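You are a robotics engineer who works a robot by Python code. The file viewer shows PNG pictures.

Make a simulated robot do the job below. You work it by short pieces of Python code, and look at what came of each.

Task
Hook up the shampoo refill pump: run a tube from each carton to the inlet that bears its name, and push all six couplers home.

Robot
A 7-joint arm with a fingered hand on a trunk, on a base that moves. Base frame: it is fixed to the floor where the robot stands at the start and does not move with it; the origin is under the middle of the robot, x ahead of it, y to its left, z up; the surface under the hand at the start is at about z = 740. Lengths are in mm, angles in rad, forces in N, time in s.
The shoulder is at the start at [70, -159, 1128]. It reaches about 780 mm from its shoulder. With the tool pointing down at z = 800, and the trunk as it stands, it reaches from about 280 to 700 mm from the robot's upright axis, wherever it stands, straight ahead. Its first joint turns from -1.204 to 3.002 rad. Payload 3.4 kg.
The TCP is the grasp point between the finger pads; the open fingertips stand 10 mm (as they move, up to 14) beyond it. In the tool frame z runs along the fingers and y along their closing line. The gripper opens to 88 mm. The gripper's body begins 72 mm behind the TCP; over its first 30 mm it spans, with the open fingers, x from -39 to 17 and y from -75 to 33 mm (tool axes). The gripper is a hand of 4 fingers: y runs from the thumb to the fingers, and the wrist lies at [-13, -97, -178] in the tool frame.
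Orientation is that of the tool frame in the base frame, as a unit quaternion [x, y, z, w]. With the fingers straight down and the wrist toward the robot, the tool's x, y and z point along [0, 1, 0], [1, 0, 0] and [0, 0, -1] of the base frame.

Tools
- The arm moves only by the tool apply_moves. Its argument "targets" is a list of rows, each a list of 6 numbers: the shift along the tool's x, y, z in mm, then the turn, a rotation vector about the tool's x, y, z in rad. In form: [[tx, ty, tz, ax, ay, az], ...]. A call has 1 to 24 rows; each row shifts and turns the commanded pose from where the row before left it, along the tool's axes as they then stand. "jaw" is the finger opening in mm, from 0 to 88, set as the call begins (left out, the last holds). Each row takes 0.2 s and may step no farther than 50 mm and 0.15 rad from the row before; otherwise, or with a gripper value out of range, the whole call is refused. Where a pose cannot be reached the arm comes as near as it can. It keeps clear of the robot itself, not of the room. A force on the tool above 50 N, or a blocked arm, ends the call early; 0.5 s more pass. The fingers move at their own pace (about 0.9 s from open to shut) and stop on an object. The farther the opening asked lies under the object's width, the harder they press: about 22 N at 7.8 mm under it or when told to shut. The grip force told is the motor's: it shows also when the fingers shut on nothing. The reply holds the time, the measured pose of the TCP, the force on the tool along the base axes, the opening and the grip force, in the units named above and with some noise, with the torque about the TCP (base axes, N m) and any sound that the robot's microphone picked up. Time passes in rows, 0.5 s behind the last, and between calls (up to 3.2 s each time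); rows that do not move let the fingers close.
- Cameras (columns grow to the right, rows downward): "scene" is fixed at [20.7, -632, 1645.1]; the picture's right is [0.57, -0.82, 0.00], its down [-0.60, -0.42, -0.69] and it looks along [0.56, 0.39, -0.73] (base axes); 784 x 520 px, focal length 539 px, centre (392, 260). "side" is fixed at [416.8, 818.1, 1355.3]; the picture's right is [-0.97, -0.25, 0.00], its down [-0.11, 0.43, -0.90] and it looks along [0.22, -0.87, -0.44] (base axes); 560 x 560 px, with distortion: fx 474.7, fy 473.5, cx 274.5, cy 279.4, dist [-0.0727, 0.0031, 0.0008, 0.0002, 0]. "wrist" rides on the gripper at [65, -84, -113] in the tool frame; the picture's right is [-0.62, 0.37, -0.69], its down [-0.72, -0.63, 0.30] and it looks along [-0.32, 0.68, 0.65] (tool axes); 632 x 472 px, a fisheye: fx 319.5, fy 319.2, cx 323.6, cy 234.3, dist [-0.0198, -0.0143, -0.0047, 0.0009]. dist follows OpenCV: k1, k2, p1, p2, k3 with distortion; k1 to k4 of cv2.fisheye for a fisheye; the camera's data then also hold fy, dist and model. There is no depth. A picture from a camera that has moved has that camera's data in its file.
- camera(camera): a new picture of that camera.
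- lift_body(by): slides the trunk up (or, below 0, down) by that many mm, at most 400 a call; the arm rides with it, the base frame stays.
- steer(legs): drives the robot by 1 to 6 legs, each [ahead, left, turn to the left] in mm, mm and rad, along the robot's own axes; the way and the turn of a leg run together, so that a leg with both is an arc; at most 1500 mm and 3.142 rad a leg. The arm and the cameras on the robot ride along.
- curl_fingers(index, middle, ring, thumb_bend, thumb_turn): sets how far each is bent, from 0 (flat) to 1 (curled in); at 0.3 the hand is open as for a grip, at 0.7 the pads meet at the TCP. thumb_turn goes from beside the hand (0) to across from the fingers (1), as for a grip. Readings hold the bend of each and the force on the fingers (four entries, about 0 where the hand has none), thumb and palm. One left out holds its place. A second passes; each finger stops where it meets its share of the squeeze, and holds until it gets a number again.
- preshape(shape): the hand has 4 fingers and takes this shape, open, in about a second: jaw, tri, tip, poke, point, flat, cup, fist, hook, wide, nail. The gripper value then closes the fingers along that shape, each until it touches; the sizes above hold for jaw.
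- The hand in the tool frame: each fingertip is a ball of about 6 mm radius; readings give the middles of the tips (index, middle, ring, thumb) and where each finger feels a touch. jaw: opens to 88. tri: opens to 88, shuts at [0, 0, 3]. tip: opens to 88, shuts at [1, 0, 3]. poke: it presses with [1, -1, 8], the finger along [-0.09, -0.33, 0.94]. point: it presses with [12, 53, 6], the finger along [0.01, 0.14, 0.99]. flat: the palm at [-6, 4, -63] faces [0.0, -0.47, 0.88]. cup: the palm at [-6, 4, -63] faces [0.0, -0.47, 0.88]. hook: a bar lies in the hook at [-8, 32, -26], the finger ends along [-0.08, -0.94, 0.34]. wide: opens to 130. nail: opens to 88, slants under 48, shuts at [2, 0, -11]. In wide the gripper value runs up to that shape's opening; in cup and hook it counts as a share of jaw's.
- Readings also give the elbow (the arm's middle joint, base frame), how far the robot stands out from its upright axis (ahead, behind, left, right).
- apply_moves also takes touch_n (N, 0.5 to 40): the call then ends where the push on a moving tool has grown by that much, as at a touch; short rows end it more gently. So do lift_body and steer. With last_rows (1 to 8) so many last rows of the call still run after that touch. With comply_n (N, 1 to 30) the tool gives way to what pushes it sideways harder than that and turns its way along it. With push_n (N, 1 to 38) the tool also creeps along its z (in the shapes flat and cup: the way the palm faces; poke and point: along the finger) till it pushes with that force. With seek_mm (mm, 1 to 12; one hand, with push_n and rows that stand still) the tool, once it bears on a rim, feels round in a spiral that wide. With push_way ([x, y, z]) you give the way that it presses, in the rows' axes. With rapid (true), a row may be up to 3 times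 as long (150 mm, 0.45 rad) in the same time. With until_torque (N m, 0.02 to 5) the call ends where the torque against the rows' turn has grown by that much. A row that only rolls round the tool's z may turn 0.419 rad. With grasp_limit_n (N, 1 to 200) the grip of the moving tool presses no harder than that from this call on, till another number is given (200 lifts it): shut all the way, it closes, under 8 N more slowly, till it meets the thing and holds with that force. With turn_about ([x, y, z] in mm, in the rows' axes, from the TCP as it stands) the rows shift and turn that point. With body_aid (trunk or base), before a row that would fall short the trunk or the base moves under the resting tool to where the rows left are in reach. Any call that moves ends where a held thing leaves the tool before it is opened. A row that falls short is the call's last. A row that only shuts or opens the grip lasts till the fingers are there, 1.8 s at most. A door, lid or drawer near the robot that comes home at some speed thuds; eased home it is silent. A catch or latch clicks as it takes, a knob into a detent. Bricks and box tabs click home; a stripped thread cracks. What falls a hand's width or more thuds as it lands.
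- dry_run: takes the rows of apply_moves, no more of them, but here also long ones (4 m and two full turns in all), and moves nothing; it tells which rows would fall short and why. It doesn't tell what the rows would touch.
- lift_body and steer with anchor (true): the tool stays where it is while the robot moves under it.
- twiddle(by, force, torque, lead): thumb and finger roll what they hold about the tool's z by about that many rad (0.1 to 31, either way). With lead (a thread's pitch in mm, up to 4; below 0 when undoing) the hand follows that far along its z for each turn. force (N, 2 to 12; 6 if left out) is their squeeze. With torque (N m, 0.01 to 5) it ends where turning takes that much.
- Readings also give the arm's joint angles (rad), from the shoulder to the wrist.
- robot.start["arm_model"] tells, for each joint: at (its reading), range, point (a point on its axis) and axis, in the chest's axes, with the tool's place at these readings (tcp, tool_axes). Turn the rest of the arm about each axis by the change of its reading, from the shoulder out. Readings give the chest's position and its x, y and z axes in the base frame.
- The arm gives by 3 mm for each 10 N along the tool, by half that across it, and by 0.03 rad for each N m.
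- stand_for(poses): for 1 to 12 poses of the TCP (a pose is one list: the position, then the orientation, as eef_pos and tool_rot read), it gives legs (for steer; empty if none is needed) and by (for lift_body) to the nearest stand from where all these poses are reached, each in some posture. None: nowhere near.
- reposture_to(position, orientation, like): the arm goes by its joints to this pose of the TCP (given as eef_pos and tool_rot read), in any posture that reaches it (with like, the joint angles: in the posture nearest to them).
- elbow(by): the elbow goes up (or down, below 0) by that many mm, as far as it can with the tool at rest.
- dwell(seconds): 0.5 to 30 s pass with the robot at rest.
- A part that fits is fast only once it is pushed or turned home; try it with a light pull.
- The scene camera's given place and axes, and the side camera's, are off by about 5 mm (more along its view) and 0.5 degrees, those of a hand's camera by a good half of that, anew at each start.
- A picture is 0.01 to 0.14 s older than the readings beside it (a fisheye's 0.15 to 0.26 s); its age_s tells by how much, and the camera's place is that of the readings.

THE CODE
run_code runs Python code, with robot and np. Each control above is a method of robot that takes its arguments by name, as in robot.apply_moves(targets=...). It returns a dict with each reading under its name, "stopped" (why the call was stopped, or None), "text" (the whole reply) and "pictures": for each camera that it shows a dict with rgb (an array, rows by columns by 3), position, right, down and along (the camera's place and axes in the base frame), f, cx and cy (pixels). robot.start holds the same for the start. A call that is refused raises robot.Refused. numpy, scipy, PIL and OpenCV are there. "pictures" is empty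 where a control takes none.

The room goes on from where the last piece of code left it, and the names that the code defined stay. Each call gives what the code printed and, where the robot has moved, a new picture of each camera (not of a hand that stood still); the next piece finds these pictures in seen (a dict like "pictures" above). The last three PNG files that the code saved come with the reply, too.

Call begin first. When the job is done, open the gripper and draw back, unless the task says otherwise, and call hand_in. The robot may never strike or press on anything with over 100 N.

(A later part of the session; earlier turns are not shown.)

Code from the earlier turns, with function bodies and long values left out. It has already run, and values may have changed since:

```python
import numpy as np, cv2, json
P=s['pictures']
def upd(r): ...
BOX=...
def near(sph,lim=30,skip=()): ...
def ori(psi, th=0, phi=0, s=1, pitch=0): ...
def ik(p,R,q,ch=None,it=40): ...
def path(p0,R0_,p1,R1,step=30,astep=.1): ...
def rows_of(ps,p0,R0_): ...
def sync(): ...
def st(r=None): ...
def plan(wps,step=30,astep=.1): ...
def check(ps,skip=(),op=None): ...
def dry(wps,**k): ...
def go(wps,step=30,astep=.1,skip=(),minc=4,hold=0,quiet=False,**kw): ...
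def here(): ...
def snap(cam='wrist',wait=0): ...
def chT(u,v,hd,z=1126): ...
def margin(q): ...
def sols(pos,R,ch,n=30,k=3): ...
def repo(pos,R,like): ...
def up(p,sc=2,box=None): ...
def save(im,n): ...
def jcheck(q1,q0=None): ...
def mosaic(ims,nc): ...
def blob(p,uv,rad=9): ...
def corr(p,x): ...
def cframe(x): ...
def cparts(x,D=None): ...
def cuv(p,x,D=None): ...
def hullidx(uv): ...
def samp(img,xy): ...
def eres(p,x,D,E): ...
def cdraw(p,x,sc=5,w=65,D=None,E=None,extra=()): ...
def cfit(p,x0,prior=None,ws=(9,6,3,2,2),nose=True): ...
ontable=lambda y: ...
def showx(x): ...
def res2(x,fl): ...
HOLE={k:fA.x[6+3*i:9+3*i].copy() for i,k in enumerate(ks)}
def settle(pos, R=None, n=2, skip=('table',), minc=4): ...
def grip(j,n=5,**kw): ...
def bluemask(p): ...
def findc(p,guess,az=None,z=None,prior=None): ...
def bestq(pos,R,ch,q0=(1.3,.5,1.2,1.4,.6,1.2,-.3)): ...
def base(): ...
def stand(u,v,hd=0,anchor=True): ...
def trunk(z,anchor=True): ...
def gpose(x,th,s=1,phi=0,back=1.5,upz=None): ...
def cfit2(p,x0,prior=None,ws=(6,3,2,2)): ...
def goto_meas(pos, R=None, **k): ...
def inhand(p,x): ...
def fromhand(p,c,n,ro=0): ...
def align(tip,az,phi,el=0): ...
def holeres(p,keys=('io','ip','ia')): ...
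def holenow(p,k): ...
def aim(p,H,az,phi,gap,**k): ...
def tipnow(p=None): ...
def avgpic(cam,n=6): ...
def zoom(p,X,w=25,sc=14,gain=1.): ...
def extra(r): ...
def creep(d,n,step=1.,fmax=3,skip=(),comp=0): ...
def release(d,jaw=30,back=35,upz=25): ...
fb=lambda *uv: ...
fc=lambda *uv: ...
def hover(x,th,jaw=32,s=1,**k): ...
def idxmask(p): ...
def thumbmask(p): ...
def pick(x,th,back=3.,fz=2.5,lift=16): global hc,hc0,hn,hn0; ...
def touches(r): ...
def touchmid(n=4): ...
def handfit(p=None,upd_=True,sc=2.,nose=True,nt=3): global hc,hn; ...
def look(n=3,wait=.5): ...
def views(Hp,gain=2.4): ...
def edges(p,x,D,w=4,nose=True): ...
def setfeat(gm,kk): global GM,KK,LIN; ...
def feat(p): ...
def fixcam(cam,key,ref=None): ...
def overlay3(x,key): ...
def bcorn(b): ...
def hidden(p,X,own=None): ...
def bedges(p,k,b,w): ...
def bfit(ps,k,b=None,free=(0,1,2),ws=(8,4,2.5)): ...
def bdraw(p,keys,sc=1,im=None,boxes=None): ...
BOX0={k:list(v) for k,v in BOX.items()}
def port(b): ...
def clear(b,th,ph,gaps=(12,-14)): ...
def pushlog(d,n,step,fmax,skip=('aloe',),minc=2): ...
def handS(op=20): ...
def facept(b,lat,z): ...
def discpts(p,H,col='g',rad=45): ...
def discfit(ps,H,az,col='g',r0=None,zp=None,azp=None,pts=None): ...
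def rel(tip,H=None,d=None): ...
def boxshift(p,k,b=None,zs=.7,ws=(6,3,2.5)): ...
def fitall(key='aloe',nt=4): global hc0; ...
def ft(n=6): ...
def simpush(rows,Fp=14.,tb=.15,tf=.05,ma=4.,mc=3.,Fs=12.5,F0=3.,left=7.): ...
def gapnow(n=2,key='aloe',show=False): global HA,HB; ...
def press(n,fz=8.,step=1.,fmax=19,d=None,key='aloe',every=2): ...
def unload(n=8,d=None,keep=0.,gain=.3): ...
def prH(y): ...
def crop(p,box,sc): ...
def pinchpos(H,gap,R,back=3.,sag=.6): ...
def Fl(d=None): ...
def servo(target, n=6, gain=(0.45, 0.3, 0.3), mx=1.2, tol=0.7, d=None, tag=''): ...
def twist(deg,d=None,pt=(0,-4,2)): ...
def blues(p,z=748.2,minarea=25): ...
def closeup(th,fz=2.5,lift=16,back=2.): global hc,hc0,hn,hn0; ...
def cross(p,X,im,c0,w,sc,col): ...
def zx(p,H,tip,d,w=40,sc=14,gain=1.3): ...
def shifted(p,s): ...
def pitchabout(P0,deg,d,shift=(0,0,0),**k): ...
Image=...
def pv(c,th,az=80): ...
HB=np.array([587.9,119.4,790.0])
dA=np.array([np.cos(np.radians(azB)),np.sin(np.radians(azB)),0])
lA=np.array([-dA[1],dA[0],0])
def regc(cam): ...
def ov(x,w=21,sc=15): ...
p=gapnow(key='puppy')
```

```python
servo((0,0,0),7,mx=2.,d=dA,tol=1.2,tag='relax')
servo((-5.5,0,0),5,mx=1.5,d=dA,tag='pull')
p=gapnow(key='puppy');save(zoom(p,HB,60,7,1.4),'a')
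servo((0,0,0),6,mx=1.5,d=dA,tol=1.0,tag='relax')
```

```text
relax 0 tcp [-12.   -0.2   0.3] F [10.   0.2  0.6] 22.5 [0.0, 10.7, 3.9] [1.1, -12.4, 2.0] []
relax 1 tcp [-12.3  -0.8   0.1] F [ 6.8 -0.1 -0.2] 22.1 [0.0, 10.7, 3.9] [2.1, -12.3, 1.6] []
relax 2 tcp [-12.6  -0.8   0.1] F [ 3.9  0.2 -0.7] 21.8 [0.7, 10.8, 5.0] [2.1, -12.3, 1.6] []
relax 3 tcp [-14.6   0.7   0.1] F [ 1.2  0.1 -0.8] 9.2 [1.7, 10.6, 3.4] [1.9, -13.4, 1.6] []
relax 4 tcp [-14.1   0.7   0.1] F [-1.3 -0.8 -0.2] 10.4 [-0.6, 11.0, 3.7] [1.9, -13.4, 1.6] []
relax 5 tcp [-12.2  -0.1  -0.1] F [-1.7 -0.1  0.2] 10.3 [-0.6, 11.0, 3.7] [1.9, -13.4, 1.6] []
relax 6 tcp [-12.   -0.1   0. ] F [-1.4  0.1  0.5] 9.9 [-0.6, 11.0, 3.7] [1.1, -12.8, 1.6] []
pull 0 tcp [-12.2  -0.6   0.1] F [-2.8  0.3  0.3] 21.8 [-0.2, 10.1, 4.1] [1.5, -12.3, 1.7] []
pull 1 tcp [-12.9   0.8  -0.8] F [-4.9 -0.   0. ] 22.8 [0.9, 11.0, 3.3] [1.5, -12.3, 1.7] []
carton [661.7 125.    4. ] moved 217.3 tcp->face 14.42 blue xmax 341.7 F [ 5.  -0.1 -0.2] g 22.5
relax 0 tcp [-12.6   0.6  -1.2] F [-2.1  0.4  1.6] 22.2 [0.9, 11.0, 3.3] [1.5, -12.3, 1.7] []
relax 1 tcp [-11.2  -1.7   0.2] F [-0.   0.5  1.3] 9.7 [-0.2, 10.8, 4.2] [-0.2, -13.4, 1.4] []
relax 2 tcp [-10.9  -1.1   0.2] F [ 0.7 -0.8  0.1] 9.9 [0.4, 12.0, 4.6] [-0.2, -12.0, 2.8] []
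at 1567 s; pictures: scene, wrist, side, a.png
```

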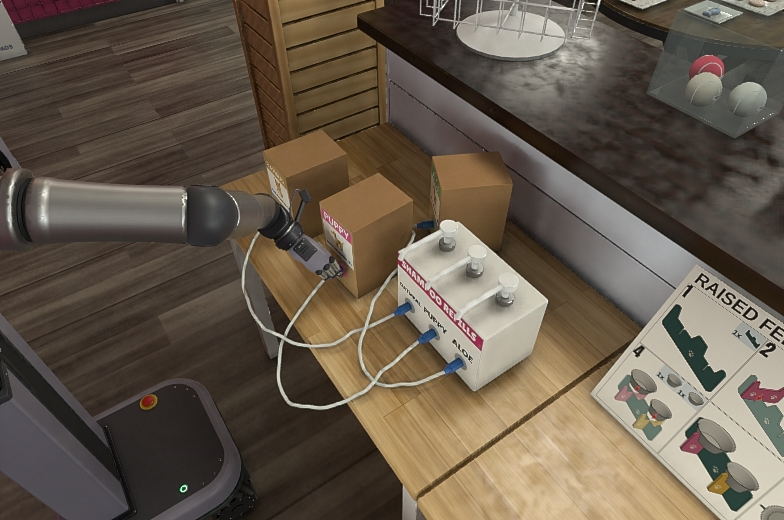

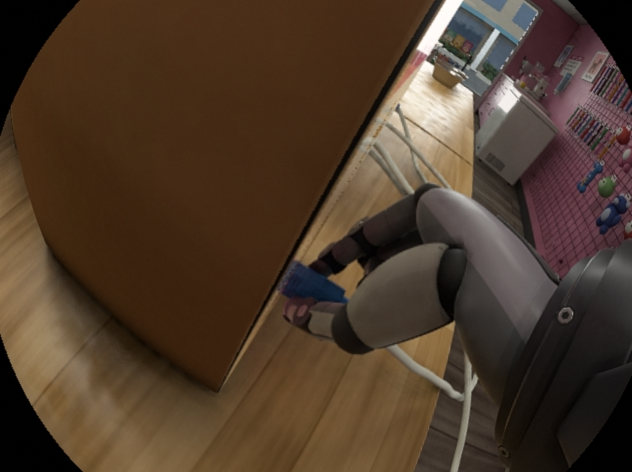

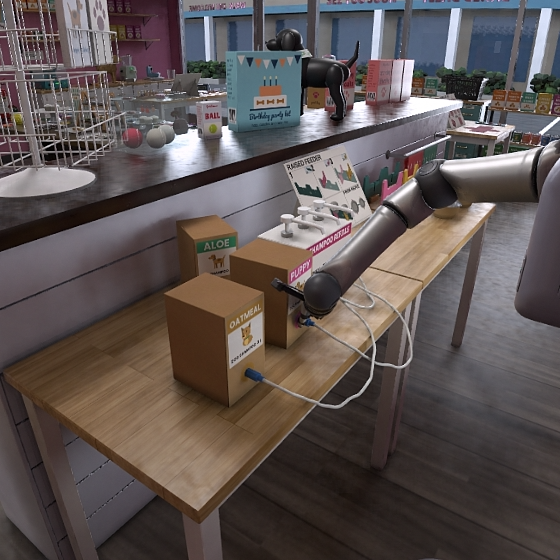

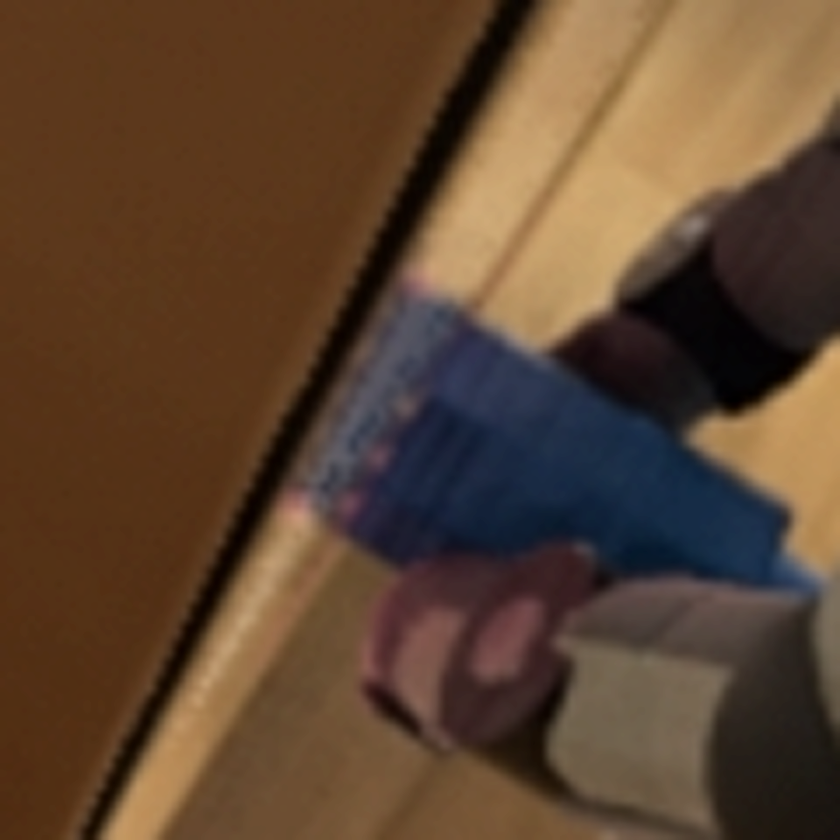

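```python
sync();grip(30,5)
h=here()
go([(h-dA*15+[0,0,12],None)],step=6,skip=('table',),minc=2)
go([(h-dA*50+[0,0,60],None),(h-dA*90+[0,0,130],None)],step=12,skip=('table',),minc=2)
p=look(3);Image.fromarray(up(p,2,(0,0,632,472))).save('/tmp/a.png')
```

```text
T [576.01 119.21 791.  ] err [-1.05  1.63  0.8 ] aerr [0. 0. 0.] F [-0.28 -0.33 -0.11] op 30.4 g 0.1 q [ 1.34  0.42  0.99  1.38  0.74  1.39 -0.15] 
  tips [[-0.7, 20.9, 3.5], [-7.4, -4.1, -40.3], [-21.2, -6.1, -45.6], [-0.6, -20.9, 2.4]] [0.0, 0.0, 0.0, 0.0, 0.0, 0.1]
T [561.02 118.12 804.7 ] err [-1.07  1.59  2.5 ] aerr [0. 0. 0.] F [ 0.46 -0.36 -0.4 ] op 30.4 g 0.1 q [ 1.38  0.47  0.98  1.5   0.73  1.44 -0.11] 
T [485.79 112.01 920.5 ] err [-1.49  0.7   0.3 ] aerr [0.08 0.02 0.14] F [1.04 0.93 0.6 ] op 30.4 g 0.0 q [ 1.62  0.74  1.03  2.08  0.8   1.74 -0.07]
at 1575 s; pictures: scene, wrist, side, a.png
```

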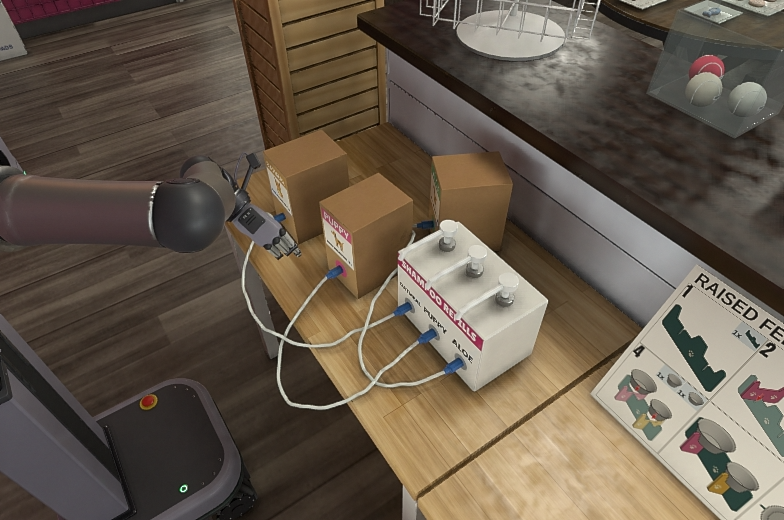

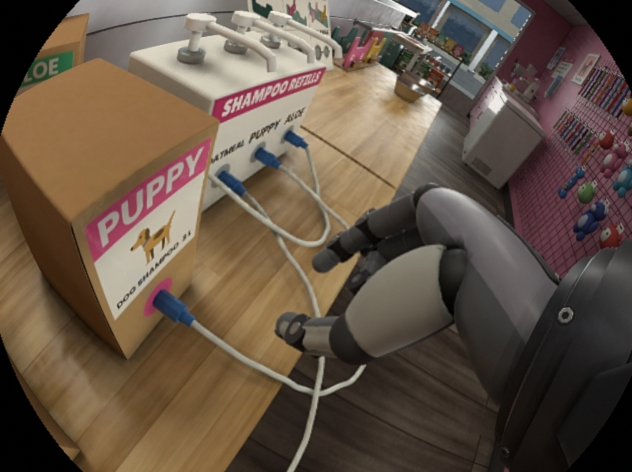

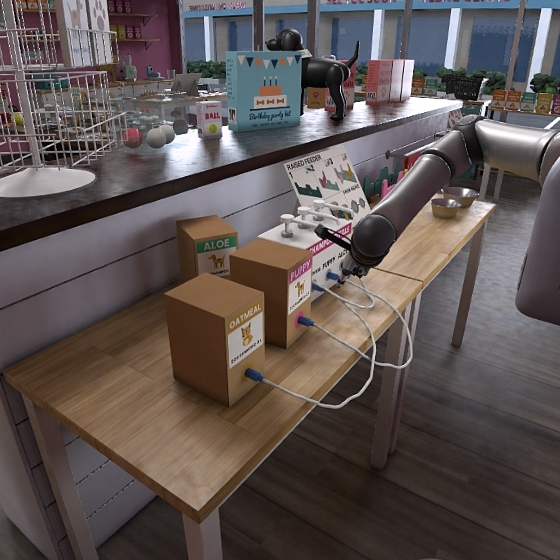

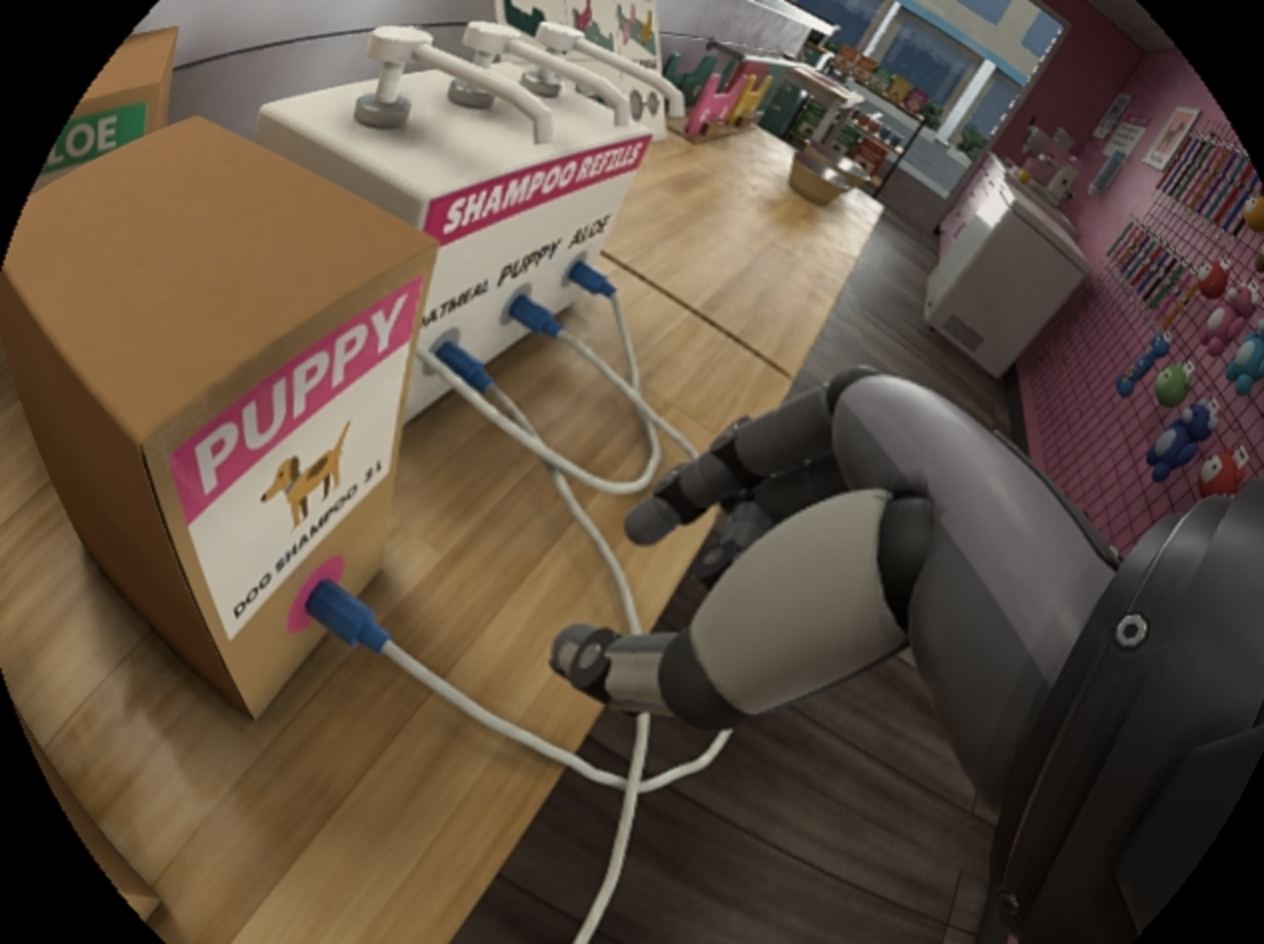

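```python
w=[([470,150,1010],ori(20,15,0)),([430,200,1030],ori(70,0,0))]
dry(w)
go(w,step=20,astep=.08)
grip(88,6)
sc_=avgpic('scene',8);sd_=avgpic('side',8)
for k in ('oat','puppy','aloe','pump'):
    b0=bfit([P['scene'],P['side']],k,b=BOX0[k]);b1=bfit([sc_,sd_],k,b=BOX[k] if k!='pump' else BOX0[k])
    C0,C1=bcorn(np.array(b0)),bcorn(np.array(b1))
    print('==',k,'moved',round(np.hypot(b1[0]-b0[0],b1[1]-b0[1]),1),'turned',round(b1[2]-b0[2],1),'max corner',round(np.linalg.norm(C1-C0,axis=1).max(),1))
Image.fromarray(np.vstack([up(P['scene'],3,(220,110,580,440)),up(sc_,3,(220,110,580,440))])).save('/tmp/a.png')
Image.fromarray(up(sc_,10,(385,185,475,265))).save('/tmp/b.png')
```

```text
({}, 0.001, array([ 1.98,  0.85,  1.16,  2.41,  1.06,  1.52, -1.21]))
every row is in reach
fingertips at the last pose, as now bent (base frame): [[488.0, 23.0, 1027.0], [466.0, 33.0, 1071.0], [454.0, 25.0, 1077.0], [456.0, 50.0, 1029.0]]
T [ 428.25  201.51 1030.2 ] err [-1.75  1.51  0.2 ] aerr [-0.16  0.16  0.19] F [0.23 0.52 1.2 ] op 30.4 g 0.1 q [ 2.    0.83  1.17  2.4   1.09  1.52 -1.21] 
T [ 428.53  201.62 1030.7 ] err [-1.47  1.62  0.7 ] aerr [-0.32 -0.    0.09] F [ 0.02 -0.    0.03] op 82.4 g 0.1 q [ 2.    0.83  1.17  2.4   1.09  1.52 -1.21] 
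  tips [[0.6, 49.3, 2.1], [-6.7, -3.2, -39.7], [-21.2, -6.1, -45.6], [0.3, -49.7, 1.1]] [0.0, 0.0, 0.0, 0.0, 0.1, 0.0]
oat [638.53 344.8   -0.11  74.49  56.54 740.   938.7 ] 150 0.73
oat [638.95 344.31   0.05  74.49  56.54 740.   938.7 ] 154 0.7
== oat moved 0.6 turned 0.2 max corner 0.9
puppy [663.22 130.14   5.26  72.76  56.58 740.   939.58] 152 0.74
puppy [662.82 130.08   5.23  72.76  56.58 740.   939.58] 156 0.78
== puppy moved 0.4 turned -0.0 max corner 0.4
aloe [880.69  96.64 -13.31  74.17  56.68 740.   939.99] 126 0.67
aloe [898.1   82.08 -27.72  74.12  56.75 740.   939.99] 121 0.99
== aloe moved 22.7 turned -14.4 max corner 44.1
pump [ 729.03 -119.95    0.62   72.64  124.3   740.    907.07] 144 0.54
pump [ 729.01 -119.98    0.64   72.64  124.3   740.    907.07] 142 0.5
== pump moved 0.0 turned 0.0 max corner 0.1
at 1585 s; pictures: scene, wrist, side, a.png, b.png
```

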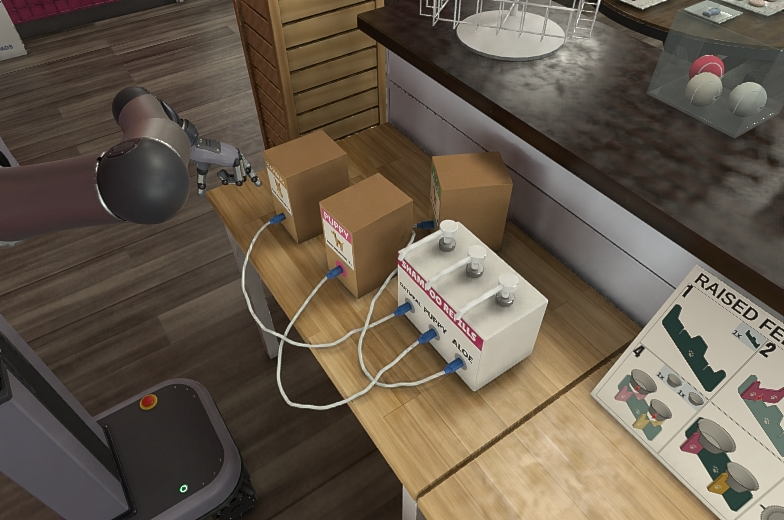

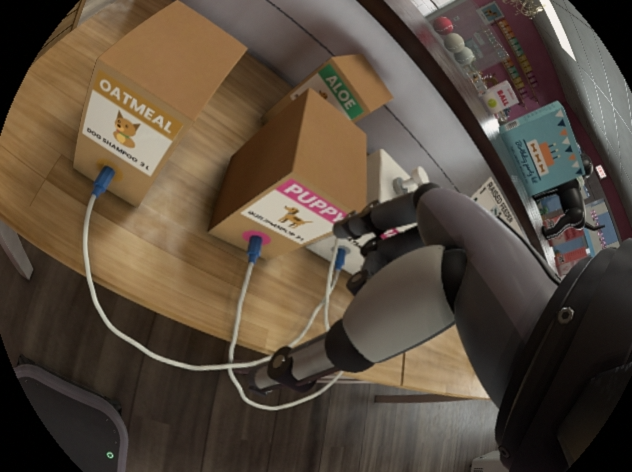

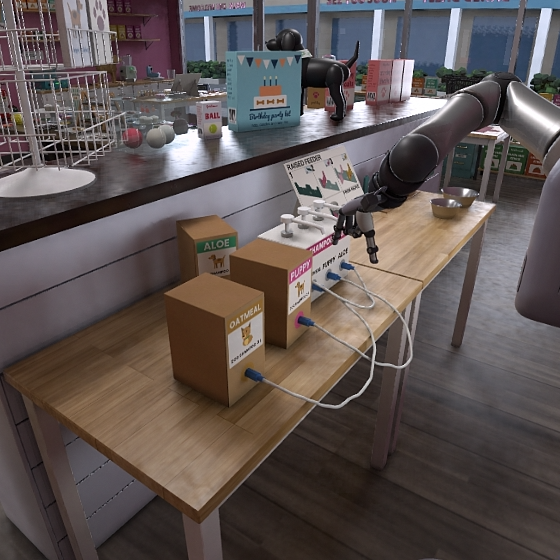

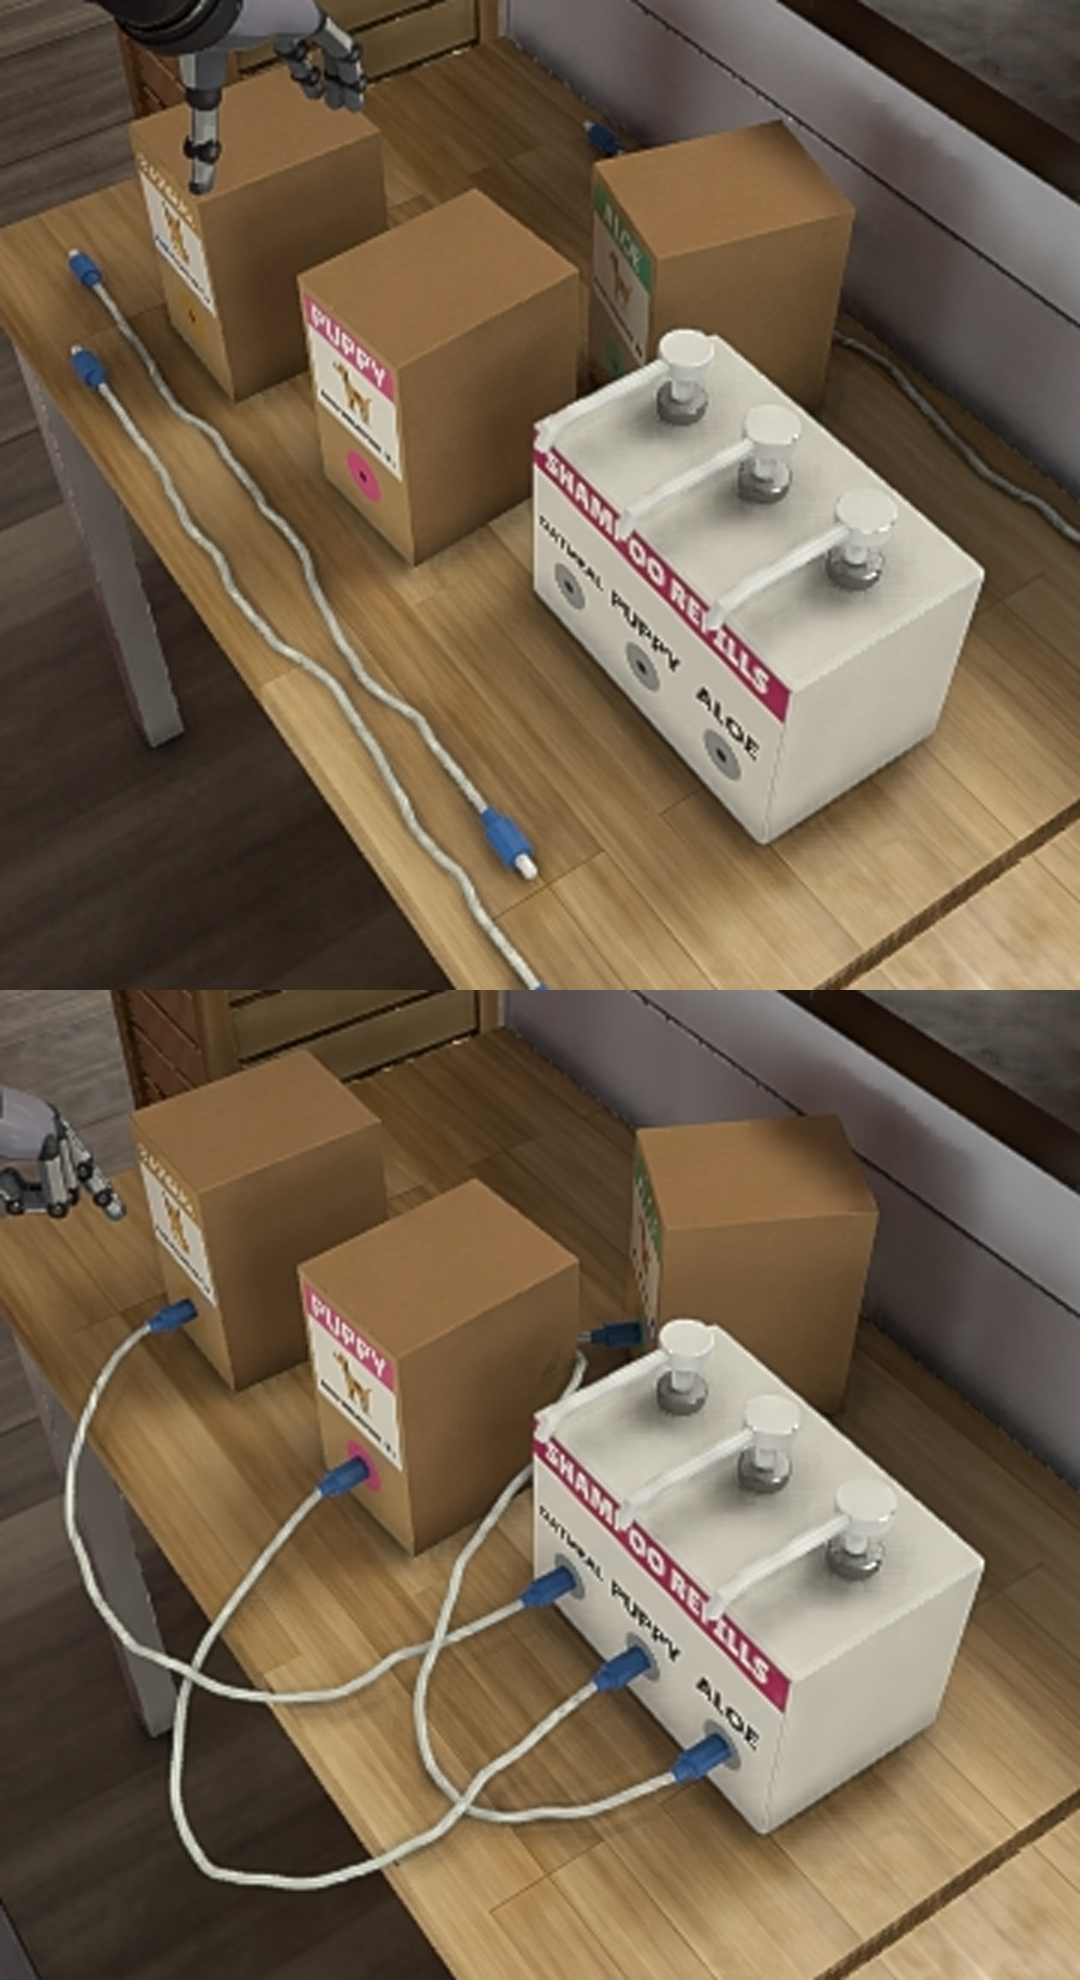

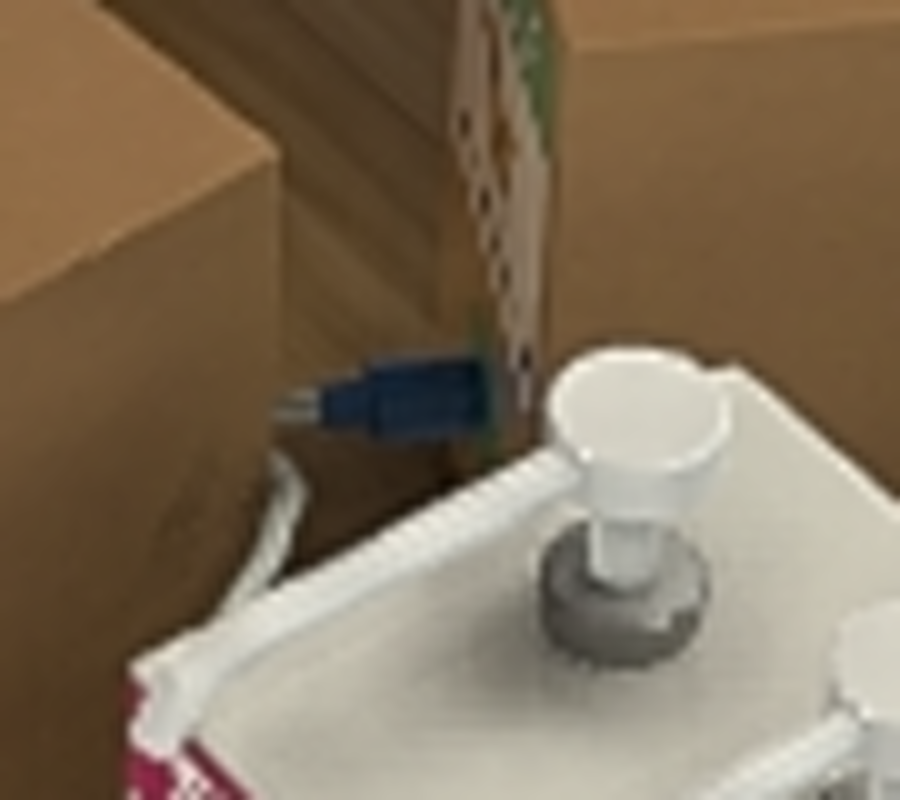

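```python
r=upd(robot.dwell(seconds=6));st();print(extra(r))
s2=avgpic('scene',8)
d=np.abs(cv2.GaussianBlur(s2['rgb'].astype(float),(0,0),1)-cv2.GaussianBlur(sc_['rgb'].astype(float),(0,0),1)).max(2)[200:420,240:560];print(d.max(),(d>15).sum())
Image.fromarray(np.hstack([zoom(s2,HOLE[k] if k!='ca' else port(BOX['aloe']),20,6,1.3) for k in ('co','cp','ca','io','ip','ia')])).save('/tmp/a.png')
```

```text
T [ 428.53  201.62 1030.7 ] err [-1.47  1.62  0.7 ] aerr [-0.32 -0.    0.09] F [-0.18 -0.04 -0.1 ] op 82.4 g 0.0 q [ 2.    0.83  1.17  2.4   1.09  1.52 -1.21] 
[]
0.964124064557339 0
at 1591 s; pictures: scene, wrist, side, a.png
```

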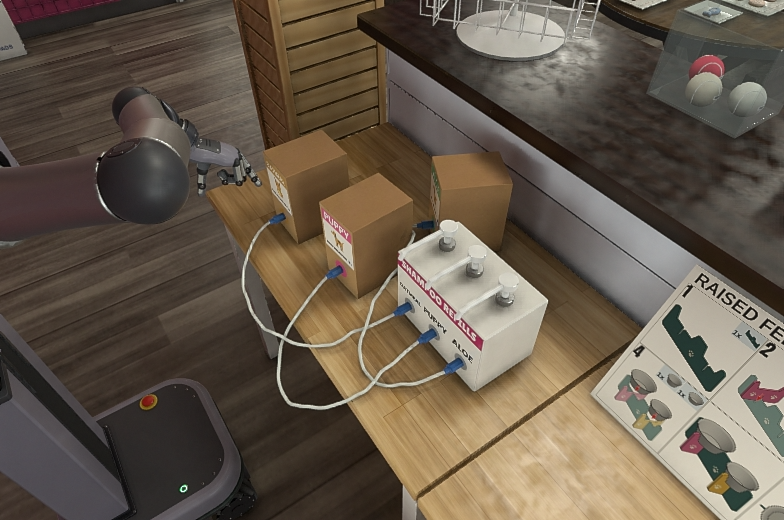

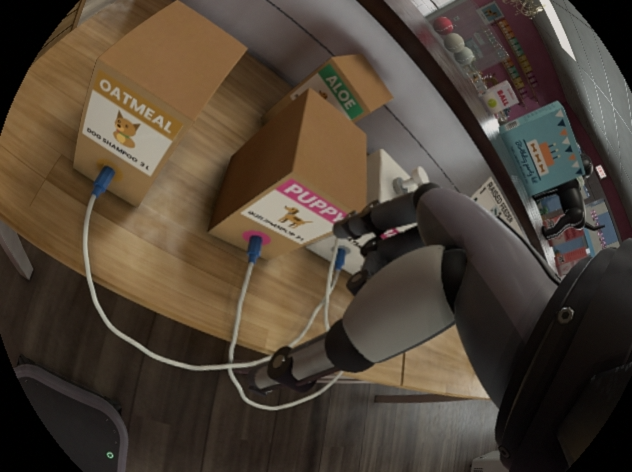

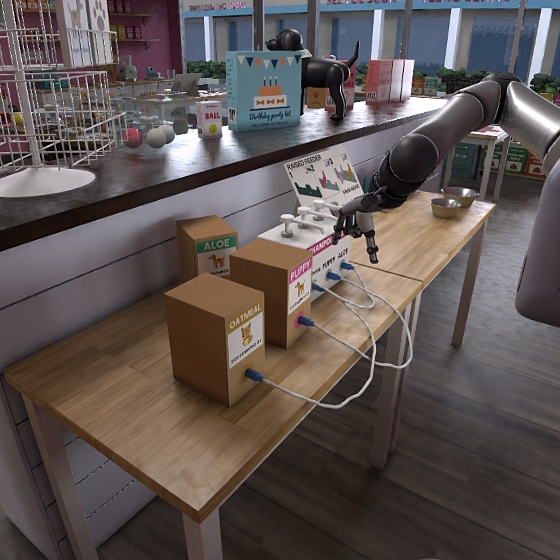

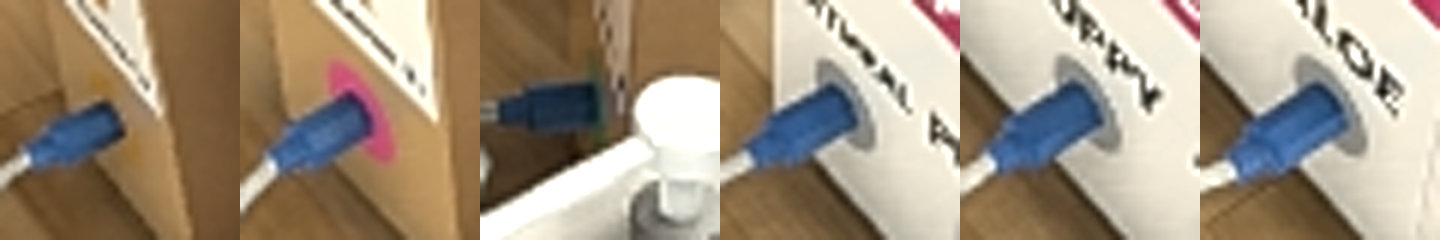

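Request:
hand_in()

```text
Handed in.
```

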